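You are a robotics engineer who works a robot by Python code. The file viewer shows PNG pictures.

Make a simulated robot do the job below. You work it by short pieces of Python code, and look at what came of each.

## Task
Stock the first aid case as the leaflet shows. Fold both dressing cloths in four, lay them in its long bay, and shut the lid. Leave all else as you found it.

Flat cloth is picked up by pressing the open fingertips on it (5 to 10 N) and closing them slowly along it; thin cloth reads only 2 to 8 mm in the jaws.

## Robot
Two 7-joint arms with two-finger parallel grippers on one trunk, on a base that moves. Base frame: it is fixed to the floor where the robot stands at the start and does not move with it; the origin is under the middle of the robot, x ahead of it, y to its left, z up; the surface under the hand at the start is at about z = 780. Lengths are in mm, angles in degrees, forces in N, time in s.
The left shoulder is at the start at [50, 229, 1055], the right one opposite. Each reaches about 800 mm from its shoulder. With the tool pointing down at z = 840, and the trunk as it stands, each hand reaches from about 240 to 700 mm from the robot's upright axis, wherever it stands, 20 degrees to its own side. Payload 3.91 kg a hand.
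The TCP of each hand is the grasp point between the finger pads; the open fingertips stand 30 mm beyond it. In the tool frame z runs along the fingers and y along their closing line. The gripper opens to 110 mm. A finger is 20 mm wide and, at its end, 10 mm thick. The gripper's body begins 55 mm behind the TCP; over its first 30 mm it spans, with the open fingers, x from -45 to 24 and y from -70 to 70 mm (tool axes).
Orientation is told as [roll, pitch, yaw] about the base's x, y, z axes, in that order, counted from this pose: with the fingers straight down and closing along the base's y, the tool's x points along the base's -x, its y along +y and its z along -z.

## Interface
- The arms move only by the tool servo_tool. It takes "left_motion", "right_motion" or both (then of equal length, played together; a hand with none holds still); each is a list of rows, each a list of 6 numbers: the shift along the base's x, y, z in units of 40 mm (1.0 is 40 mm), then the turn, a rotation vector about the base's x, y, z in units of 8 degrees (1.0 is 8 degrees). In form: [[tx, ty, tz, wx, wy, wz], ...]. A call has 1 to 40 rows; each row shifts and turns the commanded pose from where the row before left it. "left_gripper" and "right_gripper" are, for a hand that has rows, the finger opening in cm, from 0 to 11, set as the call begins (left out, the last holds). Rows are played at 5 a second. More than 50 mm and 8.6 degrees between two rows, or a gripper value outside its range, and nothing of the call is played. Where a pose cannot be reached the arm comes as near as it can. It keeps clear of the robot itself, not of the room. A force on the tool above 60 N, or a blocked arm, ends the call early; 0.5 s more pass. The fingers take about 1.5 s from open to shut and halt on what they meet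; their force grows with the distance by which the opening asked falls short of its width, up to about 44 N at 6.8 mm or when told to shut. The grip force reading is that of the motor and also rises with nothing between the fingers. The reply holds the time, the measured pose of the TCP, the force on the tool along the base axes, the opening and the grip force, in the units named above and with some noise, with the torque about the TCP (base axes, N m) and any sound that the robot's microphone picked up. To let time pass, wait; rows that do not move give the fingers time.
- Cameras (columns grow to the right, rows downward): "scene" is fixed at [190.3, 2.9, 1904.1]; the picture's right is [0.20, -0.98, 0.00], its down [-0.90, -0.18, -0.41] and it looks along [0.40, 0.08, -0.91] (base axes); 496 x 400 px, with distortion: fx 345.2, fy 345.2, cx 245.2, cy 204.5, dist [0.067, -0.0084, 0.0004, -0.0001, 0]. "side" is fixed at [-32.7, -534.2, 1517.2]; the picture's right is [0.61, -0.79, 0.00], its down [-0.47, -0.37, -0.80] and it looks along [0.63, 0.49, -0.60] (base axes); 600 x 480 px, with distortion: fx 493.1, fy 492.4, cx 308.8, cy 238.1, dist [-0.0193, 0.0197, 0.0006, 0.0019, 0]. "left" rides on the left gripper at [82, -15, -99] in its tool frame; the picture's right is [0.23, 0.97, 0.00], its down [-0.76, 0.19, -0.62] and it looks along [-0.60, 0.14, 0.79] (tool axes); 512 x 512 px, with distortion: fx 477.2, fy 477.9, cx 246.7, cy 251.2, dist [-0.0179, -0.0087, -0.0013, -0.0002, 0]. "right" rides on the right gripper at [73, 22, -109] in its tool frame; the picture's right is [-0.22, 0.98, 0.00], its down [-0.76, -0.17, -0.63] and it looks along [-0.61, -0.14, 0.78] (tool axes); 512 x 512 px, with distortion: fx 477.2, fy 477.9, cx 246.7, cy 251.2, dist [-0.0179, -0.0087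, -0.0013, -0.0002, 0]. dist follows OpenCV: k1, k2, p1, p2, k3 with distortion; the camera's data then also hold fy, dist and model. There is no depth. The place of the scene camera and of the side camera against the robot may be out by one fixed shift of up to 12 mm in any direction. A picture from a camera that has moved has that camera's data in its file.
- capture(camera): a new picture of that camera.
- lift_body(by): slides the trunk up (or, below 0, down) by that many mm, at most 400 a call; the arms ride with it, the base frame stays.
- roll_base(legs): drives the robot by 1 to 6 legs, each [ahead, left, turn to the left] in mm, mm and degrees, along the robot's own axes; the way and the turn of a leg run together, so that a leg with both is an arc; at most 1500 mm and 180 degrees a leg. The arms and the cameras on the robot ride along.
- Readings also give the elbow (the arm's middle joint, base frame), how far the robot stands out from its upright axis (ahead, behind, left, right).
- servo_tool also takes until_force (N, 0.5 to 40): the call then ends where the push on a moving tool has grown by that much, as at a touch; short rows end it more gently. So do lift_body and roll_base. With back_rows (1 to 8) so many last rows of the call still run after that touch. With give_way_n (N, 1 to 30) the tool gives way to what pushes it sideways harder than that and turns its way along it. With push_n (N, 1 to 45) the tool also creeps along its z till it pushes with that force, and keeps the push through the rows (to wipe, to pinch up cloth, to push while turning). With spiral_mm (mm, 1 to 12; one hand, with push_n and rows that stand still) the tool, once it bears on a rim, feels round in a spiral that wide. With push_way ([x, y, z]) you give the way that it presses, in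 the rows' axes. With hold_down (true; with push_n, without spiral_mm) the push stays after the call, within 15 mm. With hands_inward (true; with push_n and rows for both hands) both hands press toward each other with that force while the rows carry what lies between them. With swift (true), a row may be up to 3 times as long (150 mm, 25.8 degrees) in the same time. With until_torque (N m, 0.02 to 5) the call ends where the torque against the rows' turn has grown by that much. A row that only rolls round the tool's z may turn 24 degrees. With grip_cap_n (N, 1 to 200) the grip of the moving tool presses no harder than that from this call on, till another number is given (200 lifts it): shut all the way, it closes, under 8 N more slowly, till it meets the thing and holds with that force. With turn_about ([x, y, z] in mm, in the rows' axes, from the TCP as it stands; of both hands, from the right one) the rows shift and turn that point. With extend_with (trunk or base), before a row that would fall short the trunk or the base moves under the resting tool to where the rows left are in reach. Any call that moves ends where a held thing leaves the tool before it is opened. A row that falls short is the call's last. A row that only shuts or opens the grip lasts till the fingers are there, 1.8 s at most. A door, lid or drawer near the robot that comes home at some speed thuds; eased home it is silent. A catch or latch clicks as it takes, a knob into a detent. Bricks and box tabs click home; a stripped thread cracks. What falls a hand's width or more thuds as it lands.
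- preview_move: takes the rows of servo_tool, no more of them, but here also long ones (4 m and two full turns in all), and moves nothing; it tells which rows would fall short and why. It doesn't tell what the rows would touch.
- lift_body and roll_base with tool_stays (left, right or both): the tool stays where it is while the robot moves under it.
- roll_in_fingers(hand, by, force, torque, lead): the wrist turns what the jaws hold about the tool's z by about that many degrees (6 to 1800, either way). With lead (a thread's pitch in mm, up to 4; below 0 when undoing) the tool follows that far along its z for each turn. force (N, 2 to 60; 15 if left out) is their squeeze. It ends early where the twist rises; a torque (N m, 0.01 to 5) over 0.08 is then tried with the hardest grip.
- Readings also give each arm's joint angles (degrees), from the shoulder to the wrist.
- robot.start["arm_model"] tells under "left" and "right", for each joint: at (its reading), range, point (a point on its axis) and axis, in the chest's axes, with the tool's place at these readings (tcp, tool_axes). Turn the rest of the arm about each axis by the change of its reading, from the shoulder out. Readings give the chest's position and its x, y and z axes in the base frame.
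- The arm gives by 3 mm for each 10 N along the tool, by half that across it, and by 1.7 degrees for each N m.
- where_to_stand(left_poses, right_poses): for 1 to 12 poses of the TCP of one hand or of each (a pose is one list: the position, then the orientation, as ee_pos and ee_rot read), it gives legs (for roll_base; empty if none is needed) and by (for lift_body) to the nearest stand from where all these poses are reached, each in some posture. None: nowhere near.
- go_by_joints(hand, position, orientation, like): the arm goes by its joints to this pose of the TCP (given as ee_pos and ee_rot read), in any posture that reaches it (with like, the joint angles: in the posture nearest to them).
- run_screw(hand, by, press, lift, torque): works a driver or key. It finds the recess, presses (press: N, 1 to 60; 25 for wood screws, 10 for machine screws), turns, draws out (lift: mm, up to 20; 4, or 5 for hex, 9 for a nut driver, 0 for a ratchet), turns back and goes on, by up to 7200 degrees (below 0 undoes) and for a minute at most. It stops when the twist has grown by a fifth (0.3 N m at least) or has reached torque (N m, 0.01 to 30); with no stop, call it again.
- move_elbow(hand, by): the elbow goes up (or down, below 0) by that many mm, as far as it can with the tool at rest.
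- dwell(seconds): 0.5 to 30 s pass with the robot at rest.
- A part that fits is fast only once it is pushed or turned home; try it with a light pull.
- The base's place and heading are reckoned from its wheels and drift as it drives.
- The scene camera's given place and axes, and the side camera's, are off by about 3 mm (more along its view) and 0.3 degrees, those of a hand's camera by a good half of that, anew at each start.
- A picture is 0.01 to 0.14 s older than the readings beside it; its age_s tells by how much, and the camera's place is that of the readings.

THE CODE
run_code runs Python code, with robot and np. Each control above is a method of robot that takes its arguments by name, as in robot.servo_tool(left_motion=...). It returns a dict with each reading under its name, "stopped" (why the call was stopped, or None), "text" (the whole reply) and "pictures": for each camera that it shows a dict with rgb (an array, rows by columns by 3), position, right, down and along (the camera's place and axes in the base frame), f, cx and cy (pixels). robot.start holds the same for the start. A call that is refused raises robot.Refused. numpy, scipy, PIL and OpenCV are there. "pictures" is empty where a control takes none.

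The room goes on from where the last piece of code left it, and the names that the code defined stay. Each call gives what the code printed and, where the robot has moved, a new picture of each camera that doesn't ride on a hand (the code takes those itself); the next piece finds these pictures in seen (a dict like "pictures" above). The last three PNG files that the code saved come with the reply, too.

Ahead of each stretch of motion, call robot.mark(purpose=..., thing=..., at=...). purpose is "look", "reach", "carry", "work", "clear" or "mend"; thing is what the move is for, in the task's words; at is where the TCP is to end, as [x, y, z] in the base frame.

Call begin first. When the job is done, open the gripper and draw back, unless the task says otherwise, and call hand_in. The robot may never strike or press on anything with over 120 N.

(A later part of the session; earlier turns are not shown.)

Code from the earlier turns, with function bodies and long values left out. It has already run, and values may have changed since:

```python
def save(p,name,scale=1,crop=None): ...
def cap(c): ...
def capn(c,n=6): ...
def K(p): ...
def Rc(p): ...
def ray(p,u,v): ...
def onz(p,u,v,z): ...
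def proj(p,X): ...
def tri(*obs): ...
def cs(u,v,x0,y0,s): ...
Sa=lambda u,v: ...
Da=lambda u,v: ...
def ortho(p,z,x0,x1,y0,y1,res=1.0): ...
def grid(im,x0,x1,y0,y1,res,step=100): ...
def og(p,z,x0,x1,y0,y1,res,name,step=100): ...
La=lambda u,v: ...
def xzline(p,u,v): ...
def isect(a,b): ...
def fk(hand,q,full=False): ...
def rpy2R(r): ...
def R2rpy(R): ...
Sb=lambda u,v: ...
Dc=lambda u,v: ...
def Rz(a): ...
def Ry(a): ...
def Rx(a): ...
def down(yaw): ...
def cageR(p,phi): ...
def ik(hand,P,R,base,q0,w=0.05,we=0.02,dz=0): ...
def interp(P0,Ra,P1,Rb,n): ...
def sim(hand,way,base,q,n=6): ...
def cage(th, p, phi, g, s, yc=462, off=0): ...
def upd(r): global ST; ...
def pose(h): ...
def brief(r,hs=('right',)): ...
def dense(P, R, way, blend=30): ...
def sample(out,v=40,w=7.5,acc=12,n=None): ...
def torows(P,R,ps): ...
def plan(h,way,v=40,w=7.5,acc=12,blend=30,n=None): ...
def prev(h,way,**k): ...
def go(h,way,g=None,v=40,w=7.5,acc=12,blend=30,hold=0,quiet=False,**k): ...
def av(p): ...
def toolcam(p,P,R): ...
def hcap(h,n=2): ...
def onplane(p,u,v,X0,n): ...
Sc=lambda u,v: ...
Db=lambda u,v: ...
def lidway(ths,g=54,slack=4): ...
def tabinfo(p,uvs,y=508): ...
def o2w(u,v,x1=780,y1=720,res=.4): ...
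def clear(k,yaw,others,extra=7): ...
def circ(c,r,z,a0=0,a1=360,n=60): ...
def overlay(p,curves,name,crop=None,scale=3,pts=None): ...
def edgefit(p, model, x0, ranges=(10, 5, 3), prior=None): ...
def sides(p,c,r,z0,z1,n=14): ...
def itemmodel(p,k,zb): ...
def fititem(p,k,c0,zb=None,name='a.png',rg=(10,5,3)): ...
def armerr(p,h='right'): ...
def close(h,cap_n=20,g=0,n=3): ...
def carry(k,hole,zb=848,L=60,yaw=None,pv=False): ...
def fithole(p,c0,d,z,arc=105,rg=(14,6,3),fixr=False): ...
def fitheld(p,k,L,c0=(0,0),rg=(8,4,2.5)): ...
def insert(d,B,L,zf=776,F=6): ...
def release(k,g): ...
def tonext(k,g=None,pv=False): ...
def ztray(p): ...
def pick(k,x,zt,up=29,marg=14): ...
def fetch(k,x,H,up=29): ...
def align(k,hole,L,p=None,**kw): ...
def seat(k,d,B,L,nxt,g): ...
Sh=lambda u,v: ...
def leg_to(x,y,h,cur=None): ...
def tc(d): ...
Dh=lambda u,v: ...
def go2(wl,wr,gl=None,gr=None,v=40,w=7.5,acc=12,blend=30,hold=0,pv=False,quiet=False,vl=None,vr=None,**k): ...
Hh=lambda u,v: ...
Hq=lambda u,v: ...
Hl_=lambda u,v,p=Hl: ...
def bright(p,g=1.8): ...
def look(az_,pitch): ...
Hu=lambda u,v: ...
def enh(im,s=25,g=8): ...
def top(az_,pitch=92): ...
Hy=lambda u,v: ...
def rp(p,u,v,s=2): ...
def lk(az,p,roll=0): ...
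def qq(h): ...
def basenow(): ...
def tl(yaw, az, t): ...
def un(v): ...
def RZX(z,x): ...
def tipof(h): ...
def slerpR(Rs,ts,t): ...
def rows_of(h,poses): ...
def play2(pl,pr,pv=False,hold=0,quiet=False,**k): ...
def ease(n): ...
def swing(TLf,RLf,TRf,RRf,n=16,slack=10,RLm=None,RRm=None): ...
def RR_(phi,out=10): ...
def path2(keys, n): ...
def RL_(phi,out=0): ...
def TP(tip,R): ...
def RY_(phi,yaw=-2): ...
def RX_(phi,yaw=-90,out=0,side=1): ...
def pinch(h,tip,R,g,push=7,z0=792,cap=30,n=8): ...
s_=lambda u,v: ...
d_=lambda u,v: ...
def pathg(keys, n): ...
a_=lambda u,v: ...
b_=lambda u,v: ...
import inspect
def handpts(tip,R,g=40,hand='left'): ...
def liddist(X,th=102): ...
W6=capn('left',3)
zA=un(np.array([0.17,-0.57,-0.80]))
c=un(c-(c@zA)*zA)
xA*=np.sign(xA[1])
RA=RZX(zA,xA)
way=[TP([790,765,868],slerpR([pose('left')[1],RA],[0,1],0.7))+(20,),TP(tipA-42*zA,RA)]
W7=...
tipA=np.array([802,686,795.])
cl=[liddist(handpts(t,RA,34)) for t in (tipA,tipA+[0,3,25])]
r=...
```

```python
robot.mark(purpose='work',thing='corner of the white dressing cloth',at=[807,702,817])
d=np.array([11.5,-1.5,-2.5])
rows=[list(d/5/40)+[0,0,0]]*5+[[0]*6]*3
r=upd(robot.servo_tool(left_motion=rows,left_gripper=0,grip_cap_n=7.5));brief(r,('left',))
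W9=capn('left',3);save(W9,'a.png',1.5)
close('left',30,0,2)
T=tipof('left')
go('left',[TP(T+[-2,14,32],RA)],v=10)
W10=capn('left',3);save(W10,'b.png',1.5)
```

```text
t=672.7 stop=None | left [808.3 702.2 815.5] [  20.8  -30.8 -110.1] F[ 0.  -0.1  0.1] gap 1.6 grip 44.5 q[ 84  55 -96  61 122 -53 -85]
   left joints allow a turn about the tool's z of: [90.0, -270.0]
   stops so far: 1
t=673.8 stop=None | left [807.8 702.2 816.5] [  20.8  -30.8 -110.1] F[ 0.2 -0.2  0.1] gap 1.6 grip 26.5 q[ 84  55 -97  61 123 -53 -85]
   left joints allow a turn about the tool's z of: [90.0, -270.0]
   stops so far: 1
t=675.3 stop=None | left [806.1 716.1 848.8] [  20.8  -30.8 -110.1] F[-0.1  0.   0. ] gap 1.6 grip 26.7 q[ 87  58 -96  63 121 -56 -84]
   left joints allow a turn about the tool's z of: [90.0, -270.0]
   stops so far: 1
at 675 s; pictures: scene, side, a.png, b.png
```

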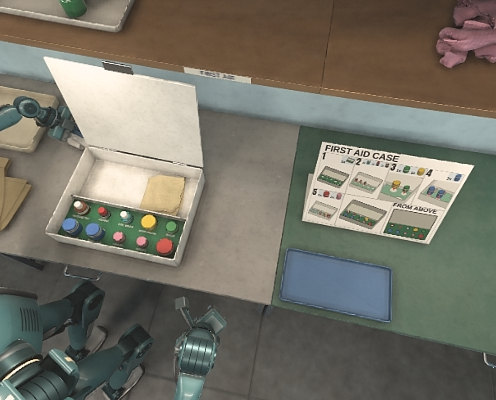

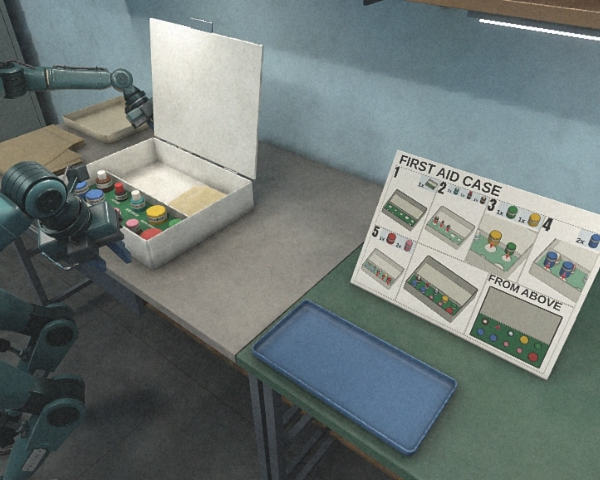

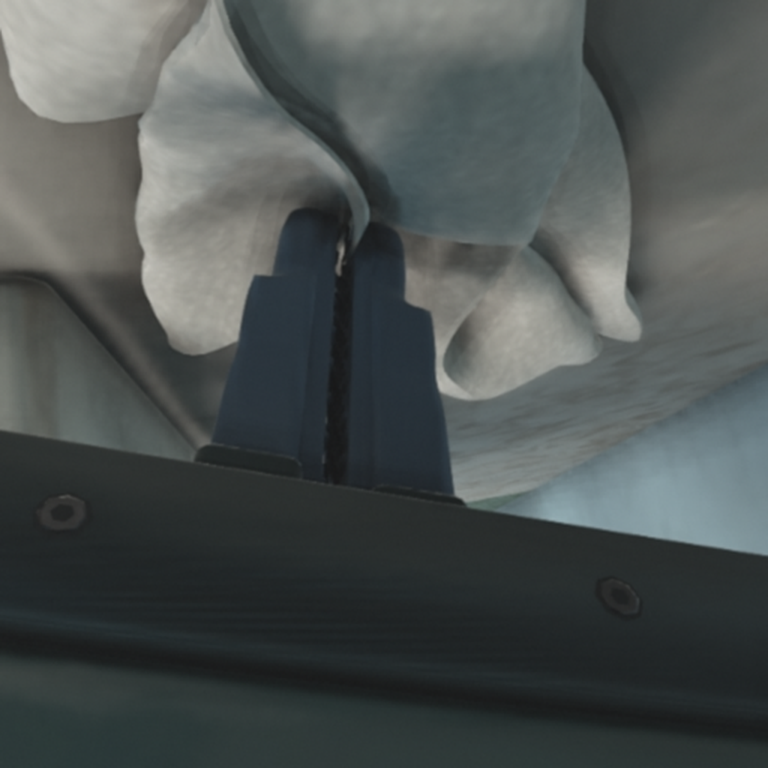

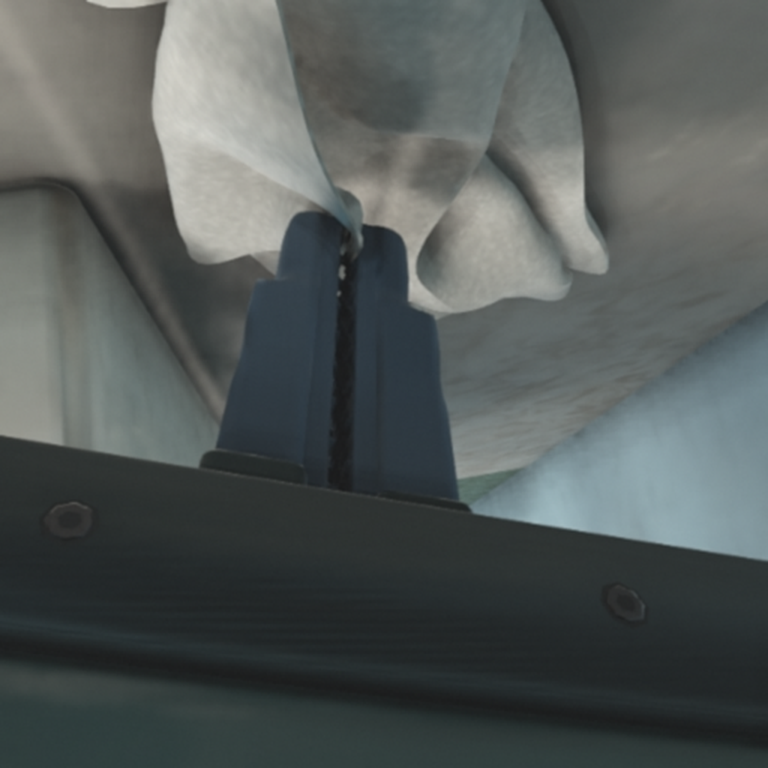

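```python
Ra=tl(-105,-72,36);Rb=tl(-100,-62,42);Rc=tl(-100,-55,45)
way=[TP([812,780,880],Ra)+(40,),TP([790,850,990],Ra)+(50,),TP([690,830,1110],Rb)+(40,),TP([610,800,1200],Rc)]
print([liddist(handpts(w[0]+30*w[1][:,2],w[1],2)) for w in way])
for w in way:
    X=handpts(w[0]+30*w[1][:,2],w[1],2);print(np.sqrt(np.maximum(0,693-X[:,0])**2+np.maximum(0,1335-X[:,2])**2).min())
r=prev('left',way,v=24,w=5)
if 'every row' in r['text']:
    robot.mark(purpose='carry',thing='white dressing cloth',at=[565,170,1235])
    go('left',way,v=24,w=5)
    S=capn('scene',3);D=capn('side',3);save(D,'b.png',4,(0,0,260,240));save(capn('left',2),'a.png',1.5)
```

```text
[(96, 100, 872), (155, 202, 982), (170, 278, 1100), (226, 344, 1190)]
203.06114627860302
93.06114627860302
46.75011551506565
69.17858001094356
23 every row is in reach
t=680.2 stop=None | left [ 597.5  817.  1221. ] [  35.1  -30.  -109.3] F[-0.5  0.5 -0.1] gap 1.6 grip 26.7 q[135  79 -78  98 112 -98 -42]
   left joints allow a turn about the tool's z of: [130.0, -210.0]
   stops so far: 1
at 681 s; pictures: scene, side, b.png, a.png
```

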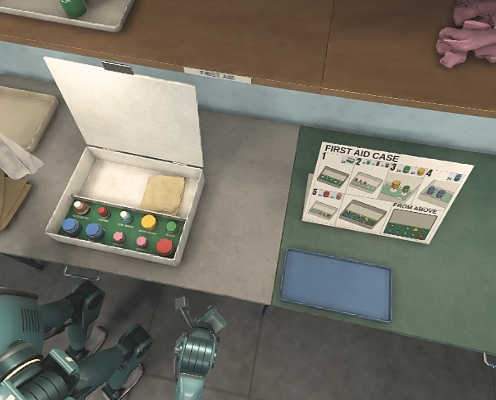

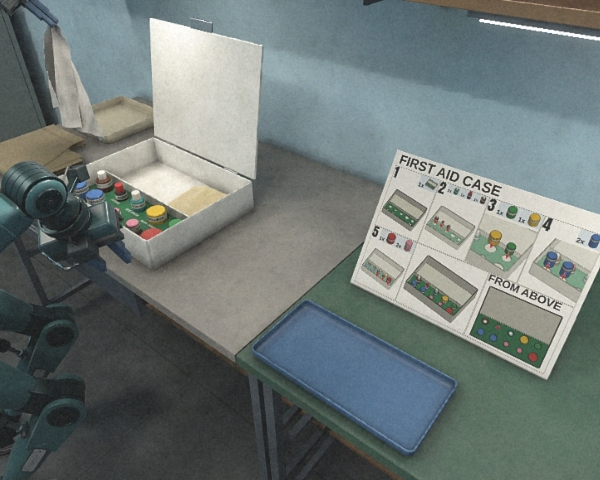

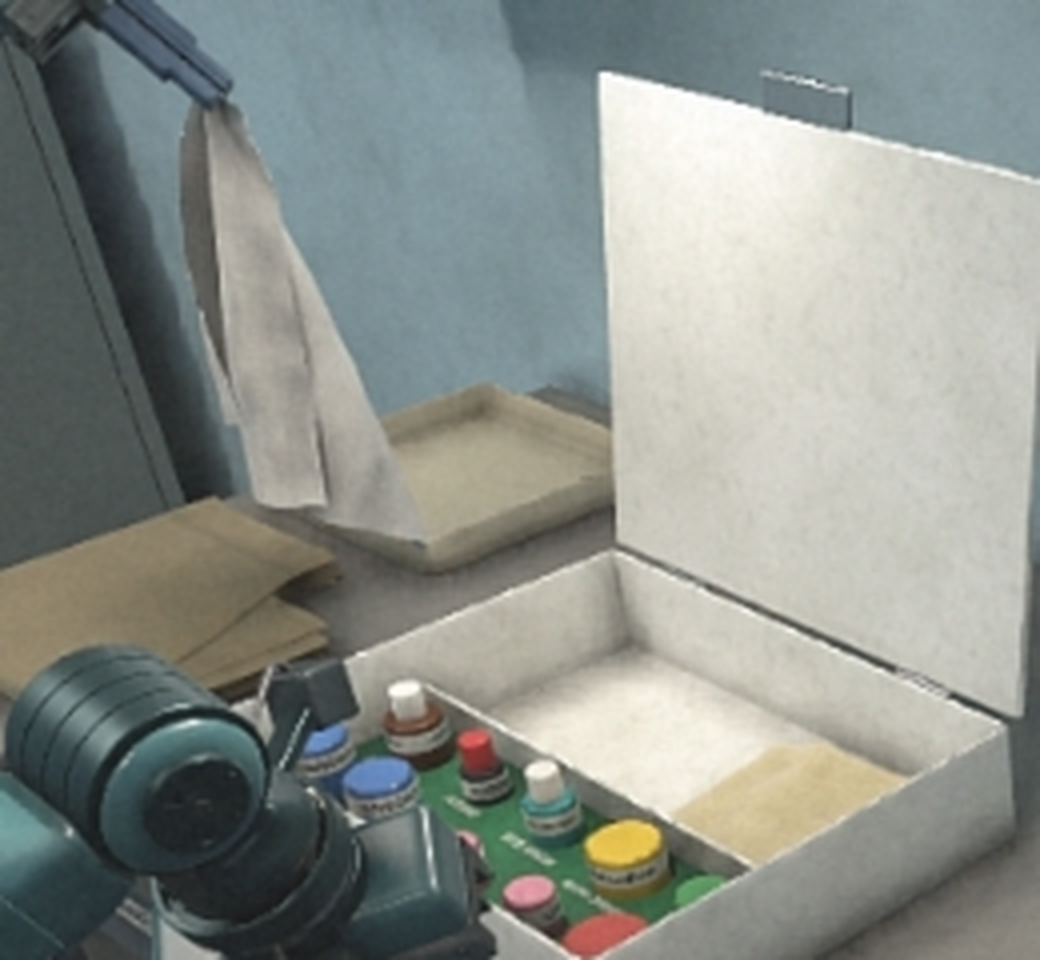

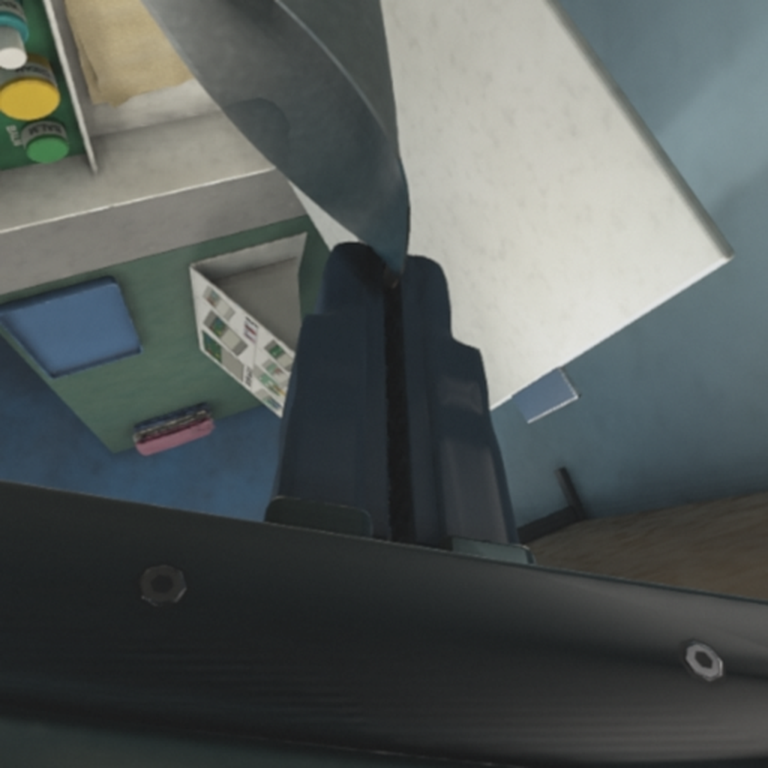

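```python
S=capn('scene',4);D=capn('side',4)
save(S,'a.png',12,(0,110,70,200));save(D,'b.png',7,(20,10,130,150))
T=tipof('left');print(T,proj(D,T),proj(S,T))
for p in [(105.5,135.5),(81.5,126.2),(64.5,125.7),(57,105)]:
    o,d=ray(D,*p);t=((T-o)[:2]@d[:2])/(d[:2]@d[:2]);X=o+t*d;print(p,X,np.linalg.norm(X-T))
```

```text
Traceback (most recent call last):
  File "code217", line 3, in <module>
    T=tipof('left');print(T,proj(D,T),proj(S,T))
                            ~~~~^^^^^
  File "code4", line 11, in proj
    X=np.atleast_2d(np.array(X,float)); c=(X-np.array(p['position']))@Rc(p).T
                                                                      ~~^^^
TypeError: 'numpy.ndarray' object is not callable
at 683 s; pictures: a.png, b.png
```

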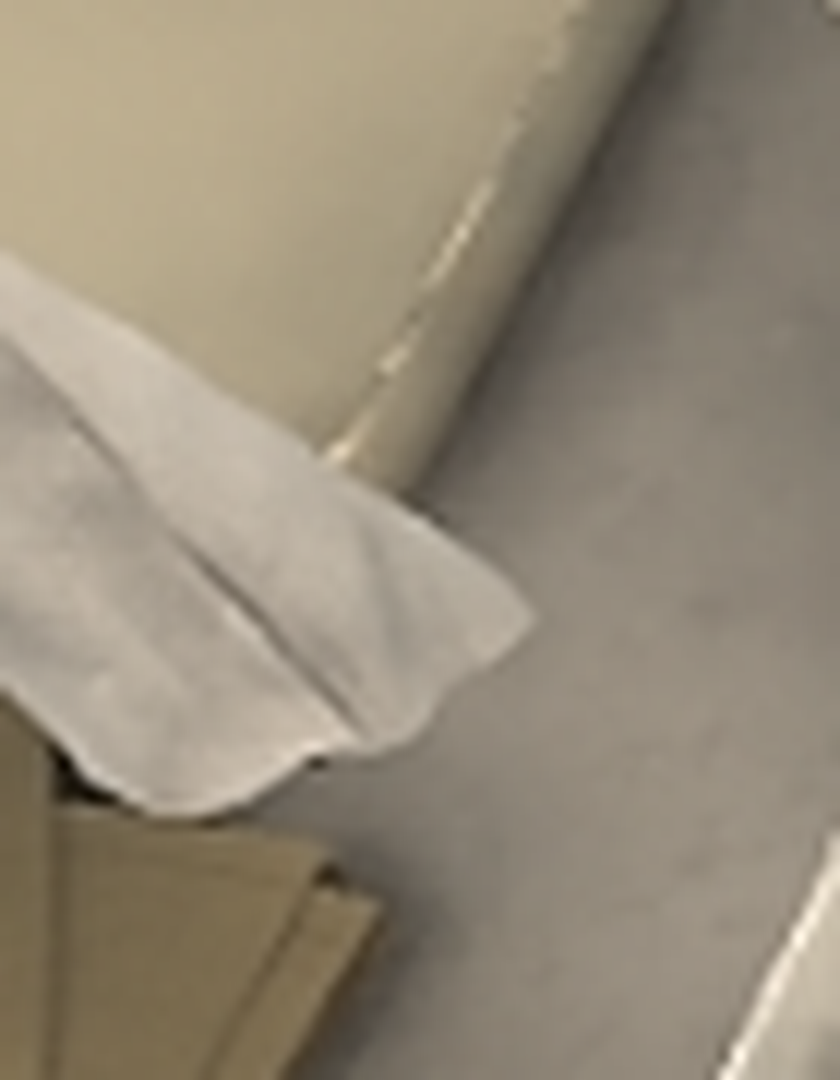

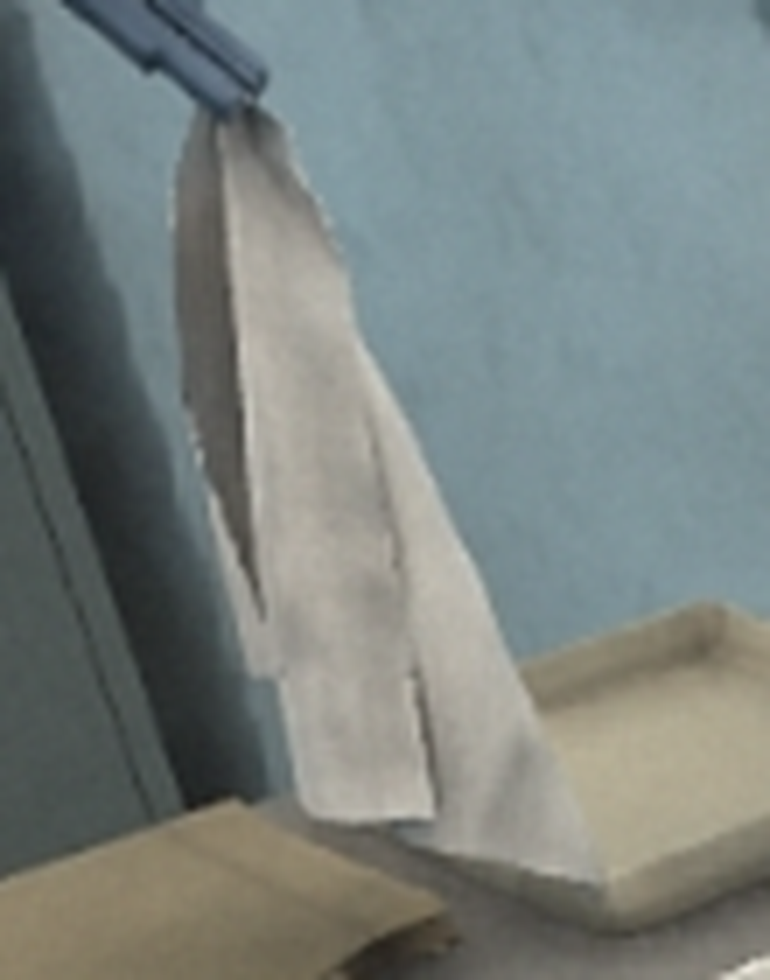

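```python
def Rc(p): return np.array([p['right'],p['down'],p['along']],float)
T=tipof('left');print(T,proj(D,T),proj(S,T))
print('low',tri((D,20+605/7,10+885/7),(S,535/12,110+615/12)))
print('p1',tri((D,20+435/7,10+818/7),(S,355/12,110+740/12)))
print('p2',tri((D,20+305/7,10+815/7),(S,170/12,110+812/12)))
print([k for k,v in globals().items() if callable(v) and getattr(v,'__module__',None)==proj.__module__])
```

```text
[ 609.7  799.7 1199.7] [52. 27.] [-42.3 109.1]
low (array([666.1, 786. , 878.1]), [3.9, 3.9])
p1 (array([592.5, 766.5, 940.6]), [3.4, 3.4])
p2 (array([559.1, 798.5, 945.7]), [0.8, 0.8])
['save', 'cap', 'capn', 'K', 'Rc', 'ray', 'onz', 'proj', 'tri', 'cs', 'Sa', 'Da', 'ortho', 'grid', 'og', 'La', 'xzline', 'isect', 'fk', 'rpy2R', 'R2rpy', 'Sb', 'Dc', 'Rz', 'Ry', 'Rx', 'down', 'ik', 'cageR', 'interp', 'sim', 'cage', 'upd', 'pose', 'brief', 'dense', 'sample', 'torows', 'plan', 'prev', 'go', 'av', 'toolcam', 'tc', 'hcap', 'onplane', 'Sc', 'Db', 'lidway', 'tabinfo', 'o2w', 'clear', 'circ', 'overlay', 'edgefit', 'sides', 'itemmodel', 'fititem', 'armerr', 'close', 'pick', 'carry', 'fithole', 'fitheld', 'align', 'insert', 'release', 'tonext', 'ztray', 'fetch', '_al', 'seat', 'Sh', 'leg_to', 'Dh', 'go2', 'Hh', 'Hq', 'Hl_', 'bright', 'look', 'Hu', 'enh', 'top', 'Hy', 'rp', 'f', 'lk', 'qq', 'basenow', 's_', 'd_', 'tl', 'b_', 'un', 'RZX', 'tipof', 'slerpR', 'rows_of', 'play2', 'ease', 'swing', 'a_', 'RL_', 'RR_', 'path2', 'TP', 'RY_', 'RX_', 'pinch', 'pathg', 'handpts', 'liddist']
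at 683 s; pictures: none, as the robot has not moved
```

```python
Rh=tl(-112,-66,28)
way=[TP([600,760,1242],tl(-104,-58,42))+(30,),TP([588,482,1242],Rh)]
for w in way:
    X=handpts(w[0]+30*w[1][:,2],w[1],2);print(np.sqrt(np.maximum(0,693-X[:,0])**2+np.maximum(0,1335-X[:,2])**2).min())
r=prev('left',way,v=26,w=5)
print(leg_to(48,88,0))
if 'every row' in r['text']:
    robot.mark(purpose='carry',thing='white dressing cloth',at=[555,178,1268])
    go('left',way,v=26,w=5)
    r=upd(robot.roll_base(legs=[leg_to(48,88,0)]));print(r['stopped'],basenow());brief(r,('left','right'))
    S=capn('scene',4);D=capn('side',4);print(tipof('left'),proj(D,tipof('left')),proj(S,tipof('left')))
```

```text
54.48800588971144
48.98763538458869
15 every row is in reach
[83.8816607480194, -546.5008859632018, 26.2]
t=686.8 stop=None | left [ 581.9  495.2 1268.4] [  21.   -18.9 -115.5] F[ 0.7 -0.9  0.2] gap 1.6 grip 27.0 q[132  21 -83  60 112 -99 -37]
   left joints allow a turn about the tool's z of: [130.0, -230.0]
   stops so far: 1
None (50.9, 97.1, -0.1, 1052.6)
t=692.3 stop=None | left [ 554.5  187.6 1268.6] [ 21.1 -18.9 -89.7] F[ 0.8 -0.3  0.1] gap 1.6 grip 26.9 q[132  21 -83  60 112 -99 -37] | right [ 431.9 -291.4  999.6] [ 14.8  20.5 -97.5] F[-0.2 -0.2  0.1] gap 33.8 grip 0.0 q[ 134   91 -111  113  -72   88  -54]
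   stops so far: 1
[ 565.3  178.6 1242.1] [201.7  59.6] [200.9 160.5]
at 693 s; pictures: scene, side
```

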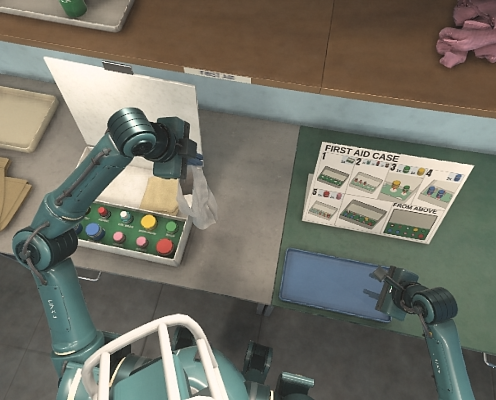

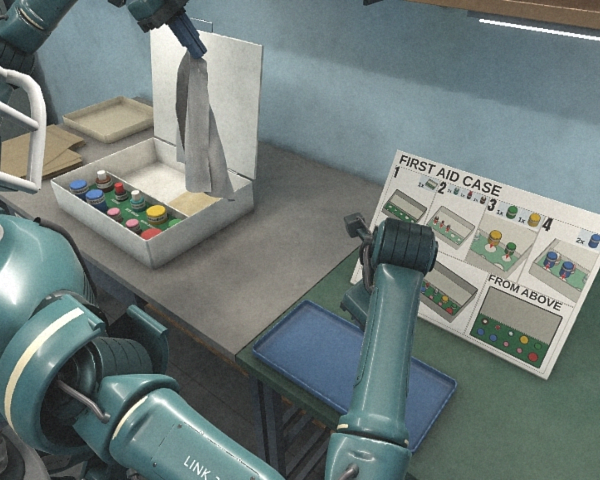

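```python
S=capn('scene',6);D=capn('side',6)
save(S,'a.png',12,(160,150,240,240));save(D,'b.png',7,(150,50,260,215))
save(capn('left',3),'c.png',1.5)
```

```text
at 693 s; pictures: a.png, b.png, c.png
```

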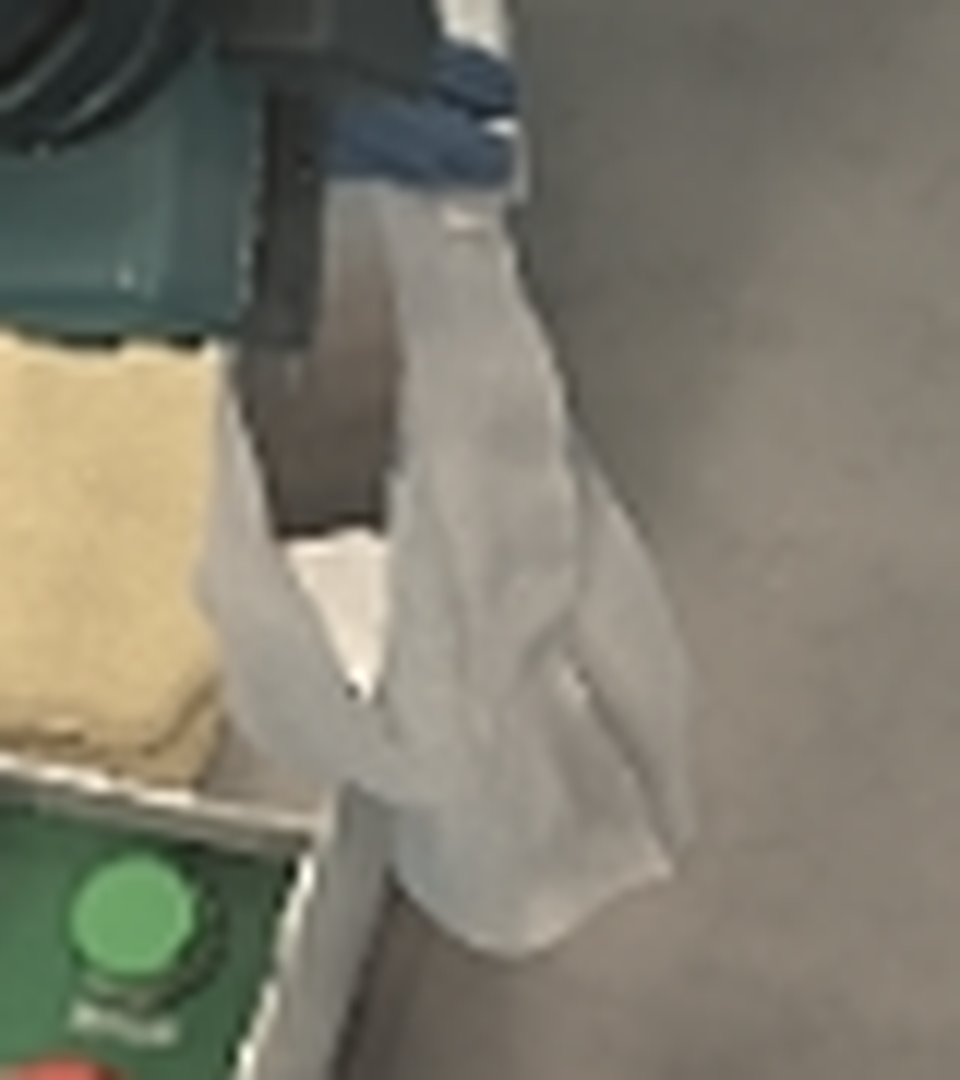

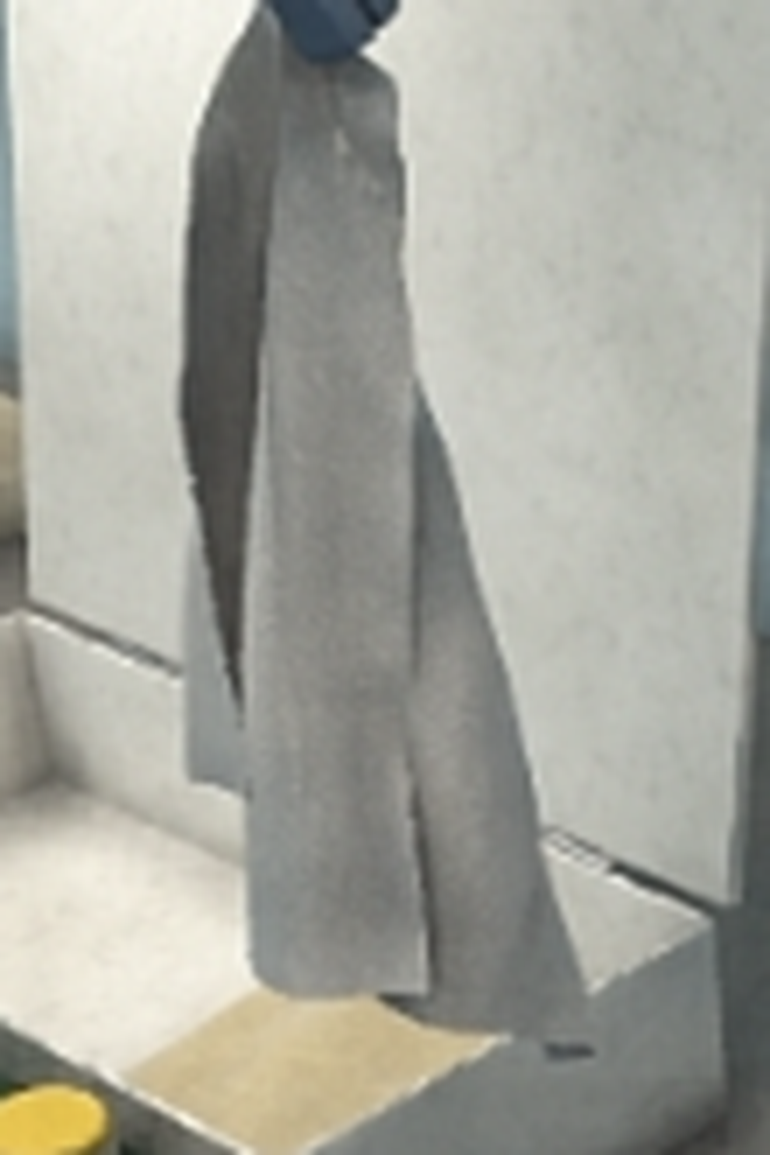

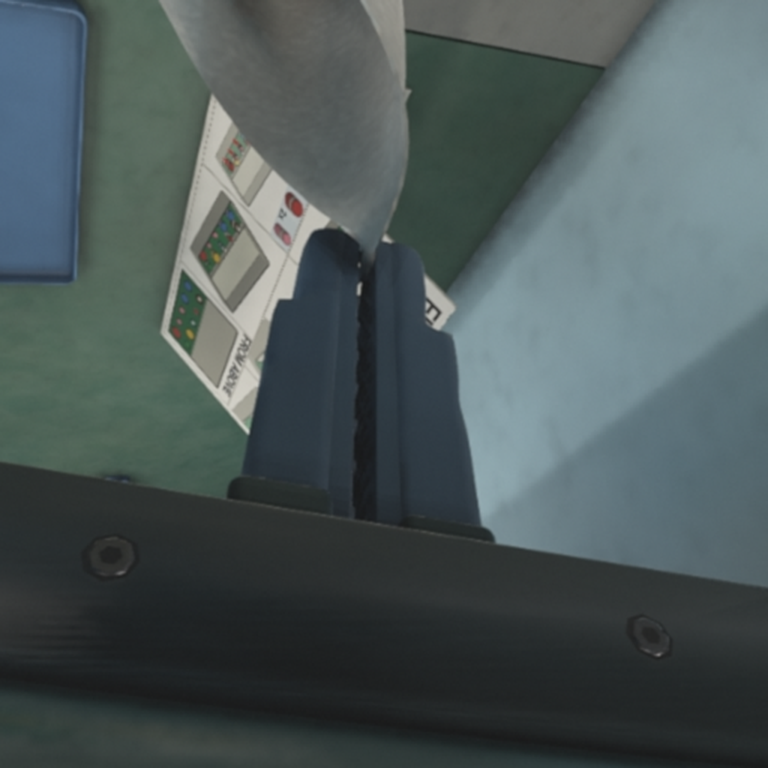

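```python
import cv2
def enh2(p,name,sc,crop,lo=90,hi=180):
    x0,y0,x1,y1=crop;a=p['rgb'][y0:y1,x0:x1].astype(np.float32).mean(2)
    a=cv2.resize(a,None,fx=sc,fy=sc,interpolation=cv2.INTER_CUBIC);a=np.clip((a-lo)/(hi-lo),0,1)*255
    cv2.imwrite(name,a.astype(np.uint8))
S=capn('scene',16)
enh2(S,'a.png',16,(170,175,225,235),110,175)
T=tipof('left');off=np.array([0,0,0.])
E=tri((D,150+430/7,50+992/7),(S,160+670/12,150+875/12));print('E',E,np.linalg.norm(E[0]-T))
P2=tri((D,150+270/7,50+990/7),(S,160+510/12,150+955/12));print('p2',P2,np.linalg.norm(P2[0]-T))
P3=tri((D,150+187/7,50+778/7),(S,160+270/12,150+760/12));print('p3',P3,np.linalg.norm(P3[0]-T))
print('tip',tri((D,150+345/7,50+50/7),(S,160+505/12,150+125/12)),T)
for z in (1010,1000,990,980,970): X=onz(S,160+405/12,150+800/12,z);print(X,np.linalg.norm(X-T),(proj(D,X)-[150,50])*7)
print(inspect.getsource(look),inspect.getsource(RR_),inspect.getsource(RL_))
```

```text
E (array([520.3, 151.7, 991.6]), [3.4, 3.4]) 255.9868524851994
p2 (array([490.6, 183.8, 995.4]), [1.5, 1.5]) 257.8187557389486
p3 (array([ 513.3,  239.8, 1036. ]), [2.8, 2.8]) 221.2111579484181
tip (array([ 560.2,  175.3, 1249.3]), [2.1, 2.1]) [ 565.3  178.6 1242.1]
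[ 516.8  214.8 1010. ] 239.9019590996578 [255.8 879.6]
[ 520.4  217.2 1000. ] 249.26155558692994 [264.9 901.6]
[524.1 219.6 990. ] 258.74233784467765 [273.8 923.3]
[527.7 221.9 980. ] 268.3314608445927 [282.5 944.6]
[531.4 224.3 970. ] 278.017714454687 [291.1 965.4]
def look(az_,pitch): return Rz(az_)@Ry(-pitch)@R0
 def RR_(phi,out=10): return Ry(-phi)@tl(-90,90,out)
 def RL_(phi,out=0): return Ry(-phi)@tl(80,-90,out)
at 693 s; pictures: a.png
```

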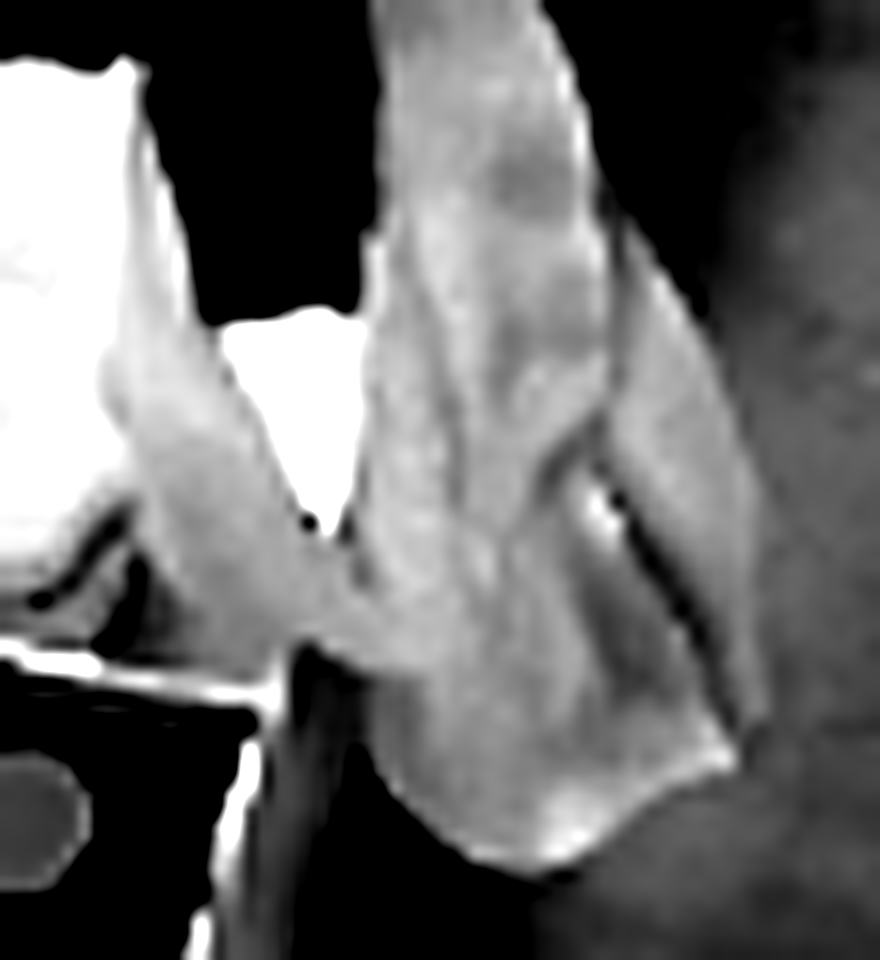

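```python
print('low',tri((D,150+595/7,50+1045/7),(S,160+690/12,150+835/12)))
TLn=np.array([570,150,1225.]);RLn=tl(-86-50,-45,26)
En=TLn+Rz(-50)@np.array([-40,-24,-258.]);print(En)
RRn=lk(78,76,180);tipR=En-95*RRn[:,2]+[0,0,8]
wl=[TP(TLn,RLn)];wr=[TP(tipR,RRn)]
print(np.round(RRn,2),tipR)
r=go2(wl,wr,pv=True,v=30,w=6)
```

```text
low (array([559.8, 148.5, 949.1]), [18.1, 18.1])
[525.9 165.2 967. ]
[[ 0.1  1.   0.2]
 [ 0.2 -0.2  0.9]
 [ 1.   0.  -0.2]] [506.7  75.1 998. ]
14 every row is in reach
at 693 s; pictures: scene, side
```

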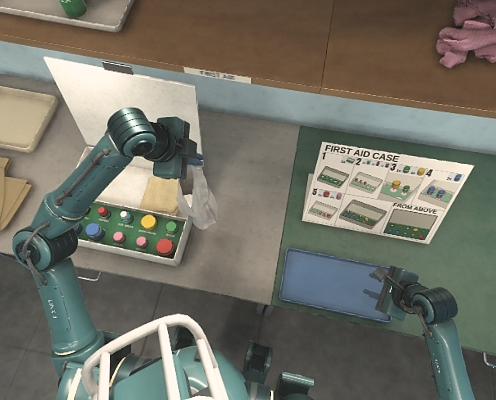

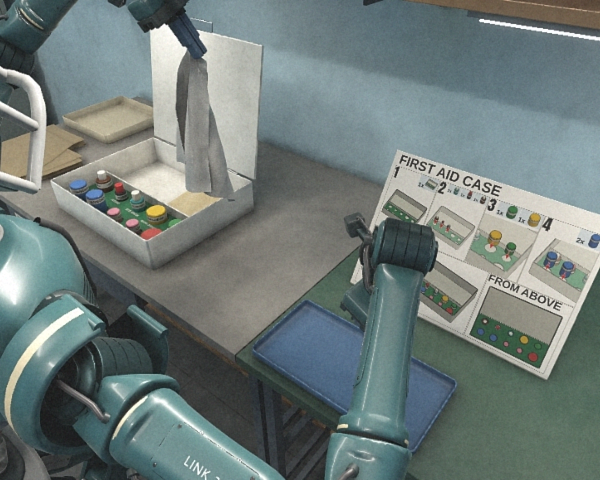

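```python
robot.mark(purpose='reach',thing='second corner of the white dressing cloth',at=[523,150,972])
go2(wl,wr,gr=33,v=30,w=6,hold=3)
S=capn('scene',6);D=capn('side',6);Q1=capn('right',3)
save(S,'a.png',11,(170,150,260,250));save(D,'b.png',6,(160,60,310,240));save(Q1,'c.png',2)
```

```text
t=696.5 stop=None | left [ 560.5  159.5 1252.3] [  25.8    0.4 -135.9] F[ 2.5 -1.5  1.1] gap 1.6 grip 26.5 q[ 127   16  -79   57  110 -100  -86] | right [ 499.9   46.3 1005.8] [   0.6   75.9 -101.4] F[ 0.  -0.4  0.5] gap 33.8 grip 0.2 q[ 98  56 -99 115 -25  22 -66]
   left joints allow a turn about the tool's z of: [80.0, -270.0]
   right joints allow a turn about the tool's z of: [300.0, -140.0]
   stops so far: 1
at 697 s; pictures: scene, side, a.png, b.png, c.png
```

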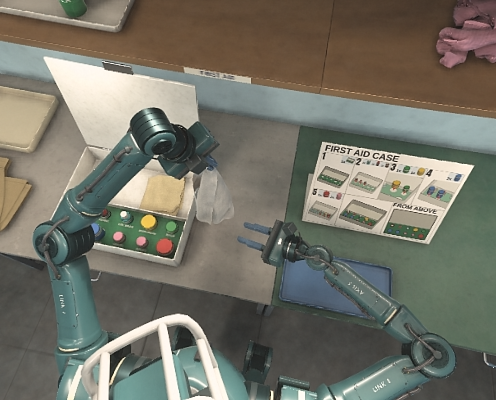

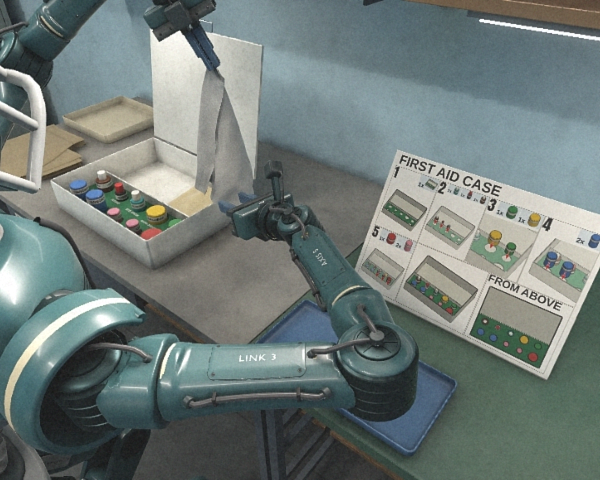

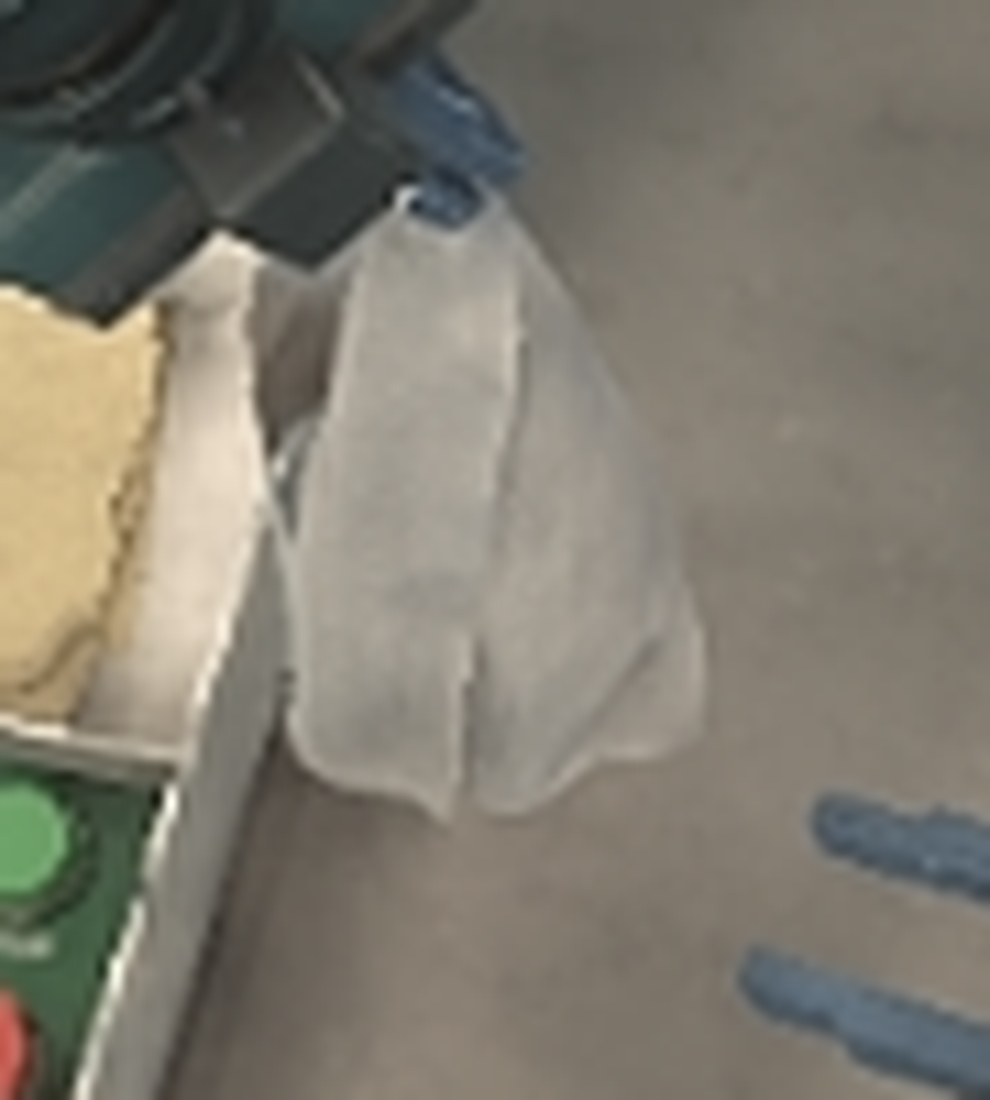

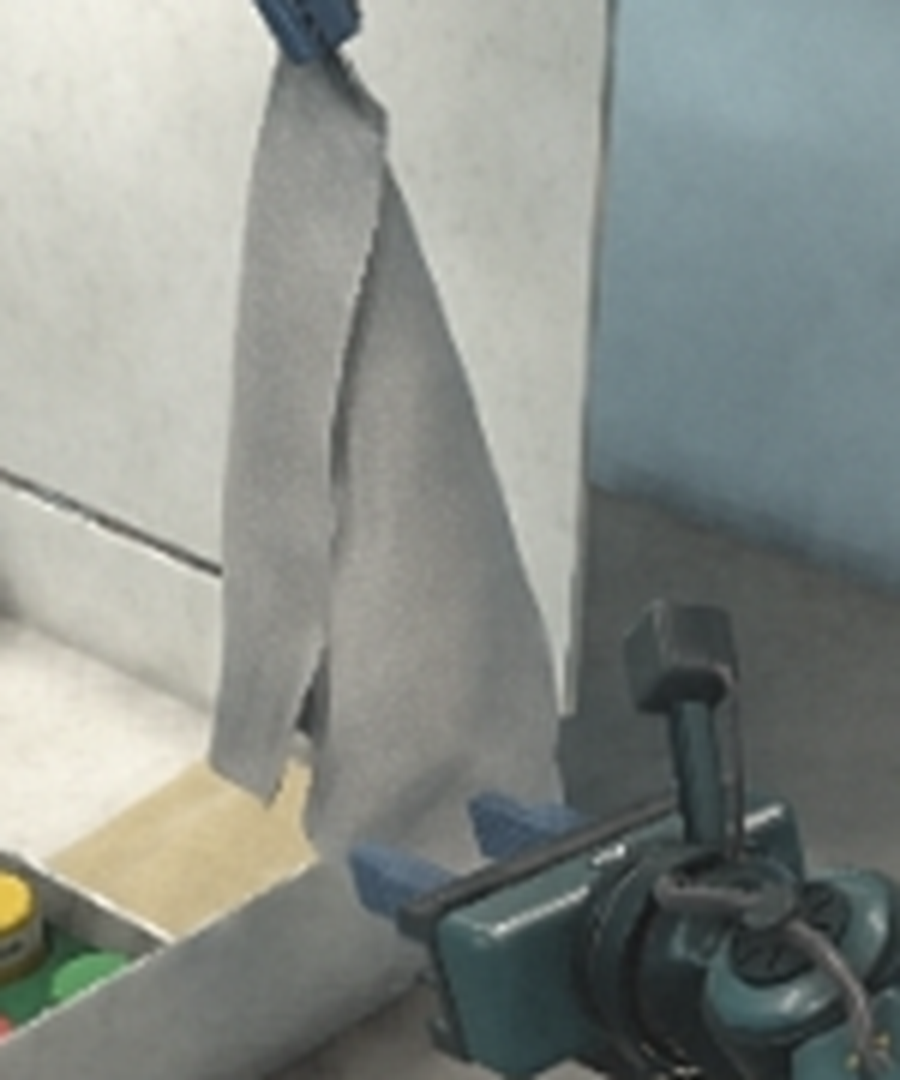

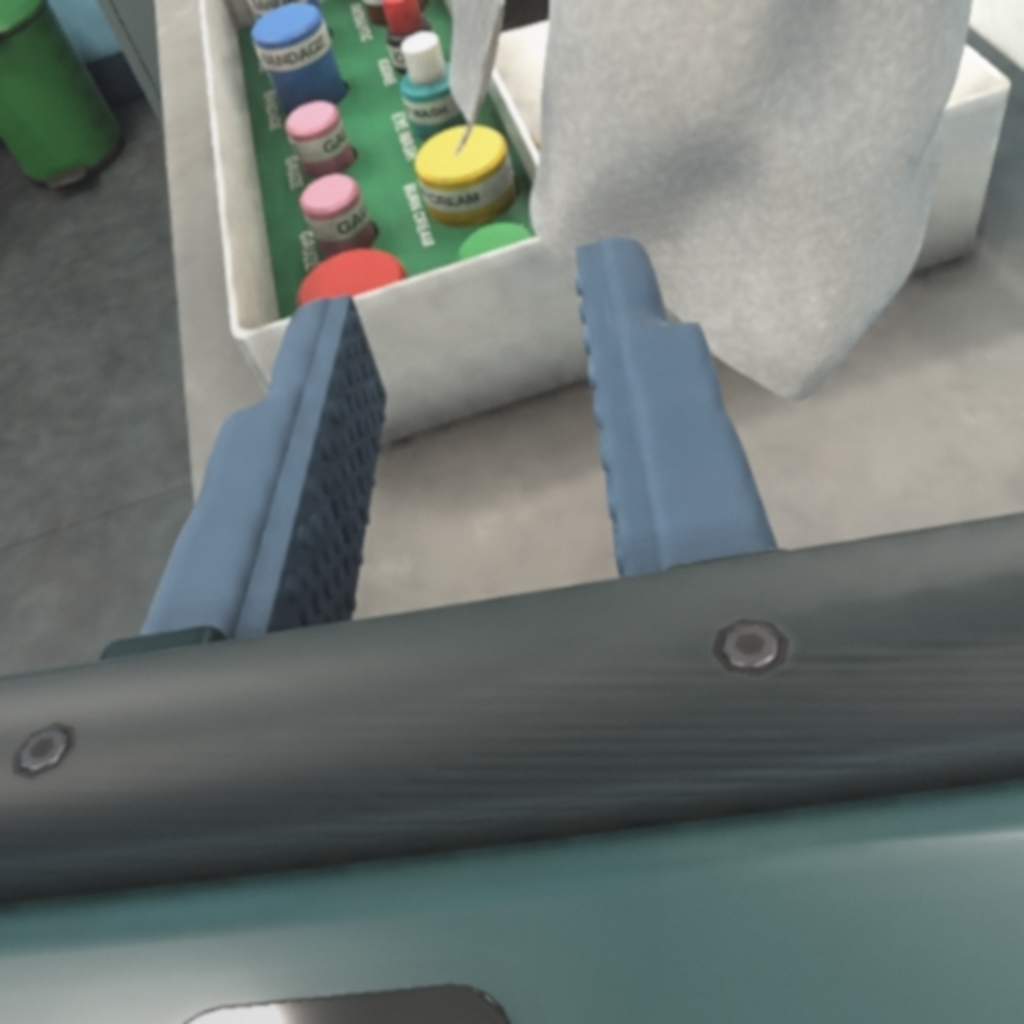

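```python
sE=(S,170+448/11,150+825/11);dE=(D,160+268/6,60+805/6);hE=(Q1,228.5,77)
print(tri(sE,dE),tri(sE,hE),tri(dE,hE),tri(sE,dE,hE))
P,R=pose('right');g=33.8
f1=tri((S,170+738/11,150+968/11),(D,160+352/6,60+872/6));f2=tri((S,170+810/11,150+815/11),(D,160+474/6,60+820/6))
m1=P+R@np.array([0,-(g/2+5),30]);m2=P+R@np.array([0,(g/2+5),30])
print(f1,m1,f2,m2)
off=((f1[0]-m1)+(f2[0]-m2))/2;print('off',off)
Ec=tri(sE,dE)[0]-off;print(Ec,R.T@(Ec-P),proj(Q1,Ec)*2,np.linalg.norm(Ec-tipof('left')))
p2=tri((S,170+300/11,150+755/11),(D,160+212/6,60+765/6))[0]-off;print('pleat',p2,R.T@(p2-P))
b=tri((S,170+490/11,150+805/11),(D,160+308/6,60+840/6))[0]-off;print('body',b,R.T@(b-P))
u=tri((S,170+470/11,150+650/11),(D,160+325/6,60+640/6))[0]-off;print('up',u,R.T@(u-P))
```

```text
(array([513.9, 165.9, 983.6]), [3.1, 3.1]) (array([516. , 170. , 967.8]), [0.6, 0.6]) (array([515.4, 161.1, 979.8]), [5.6, 5.6]) (array([516.2, 167.1, 975.9]), [2.8, 6.4, 5.7])
(array([ 481. ,   83.4, 1007.1]), [0.7, 0.7]) [484.5  79.3 998.4] (array([ 524.6,   73.4, 1008.3]), [1.7, 1.7]) [527.4  70.2 998.5]
off [-3.2  3.6  9.2]
[517.1 162.3 974.4] [ -1.9  -7.3 121.1] [464.1 143.6] 256.61684812037305
pleat [530.3 206.3 968.1] [  3.1  -3.5 167.1]
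body [529.5 156.6 956.9] [-19.7   5.9 122.5]
up [ 546.3  158.  1026.5] [ 48.9  22.2 110.3]
at 697 s; pictures: none, as the robot has not moved
```

```python
P,R=pose('right')
Pg=P+R@np.array([5.5,-12,112])
robot.mark(purpose='reach',thing='second corner of the white dressing cloth',at=list(Pg))
go('right',[(P+R@np.array([5.5,-12,60]),R,15),(Pg,R)],g=27,v=14,hold=1)
S=capn('scene',4);D=capn('side',4);Q2=capn('right',3)
save(S,'a.png',11,(170,150,260,250));save(D,'b.png',8,(170,130,280,240));save(Q2,'c.png',2)
```

```text
t=698.9 stop=None | right [511.3 156.4 982.8] [  -0.2   76.2 -102.1] F[-0.2 -0.5  0.2] gap 26.8 grip 0.1 q[  97   36 -103  108  -28    7  -61]
   right joints allow a turn about the tool's z of: [320.0, -150.0]
   stops so far: 1
at 700 s; pictures: scene, side, a.png, b.png, c.png
```

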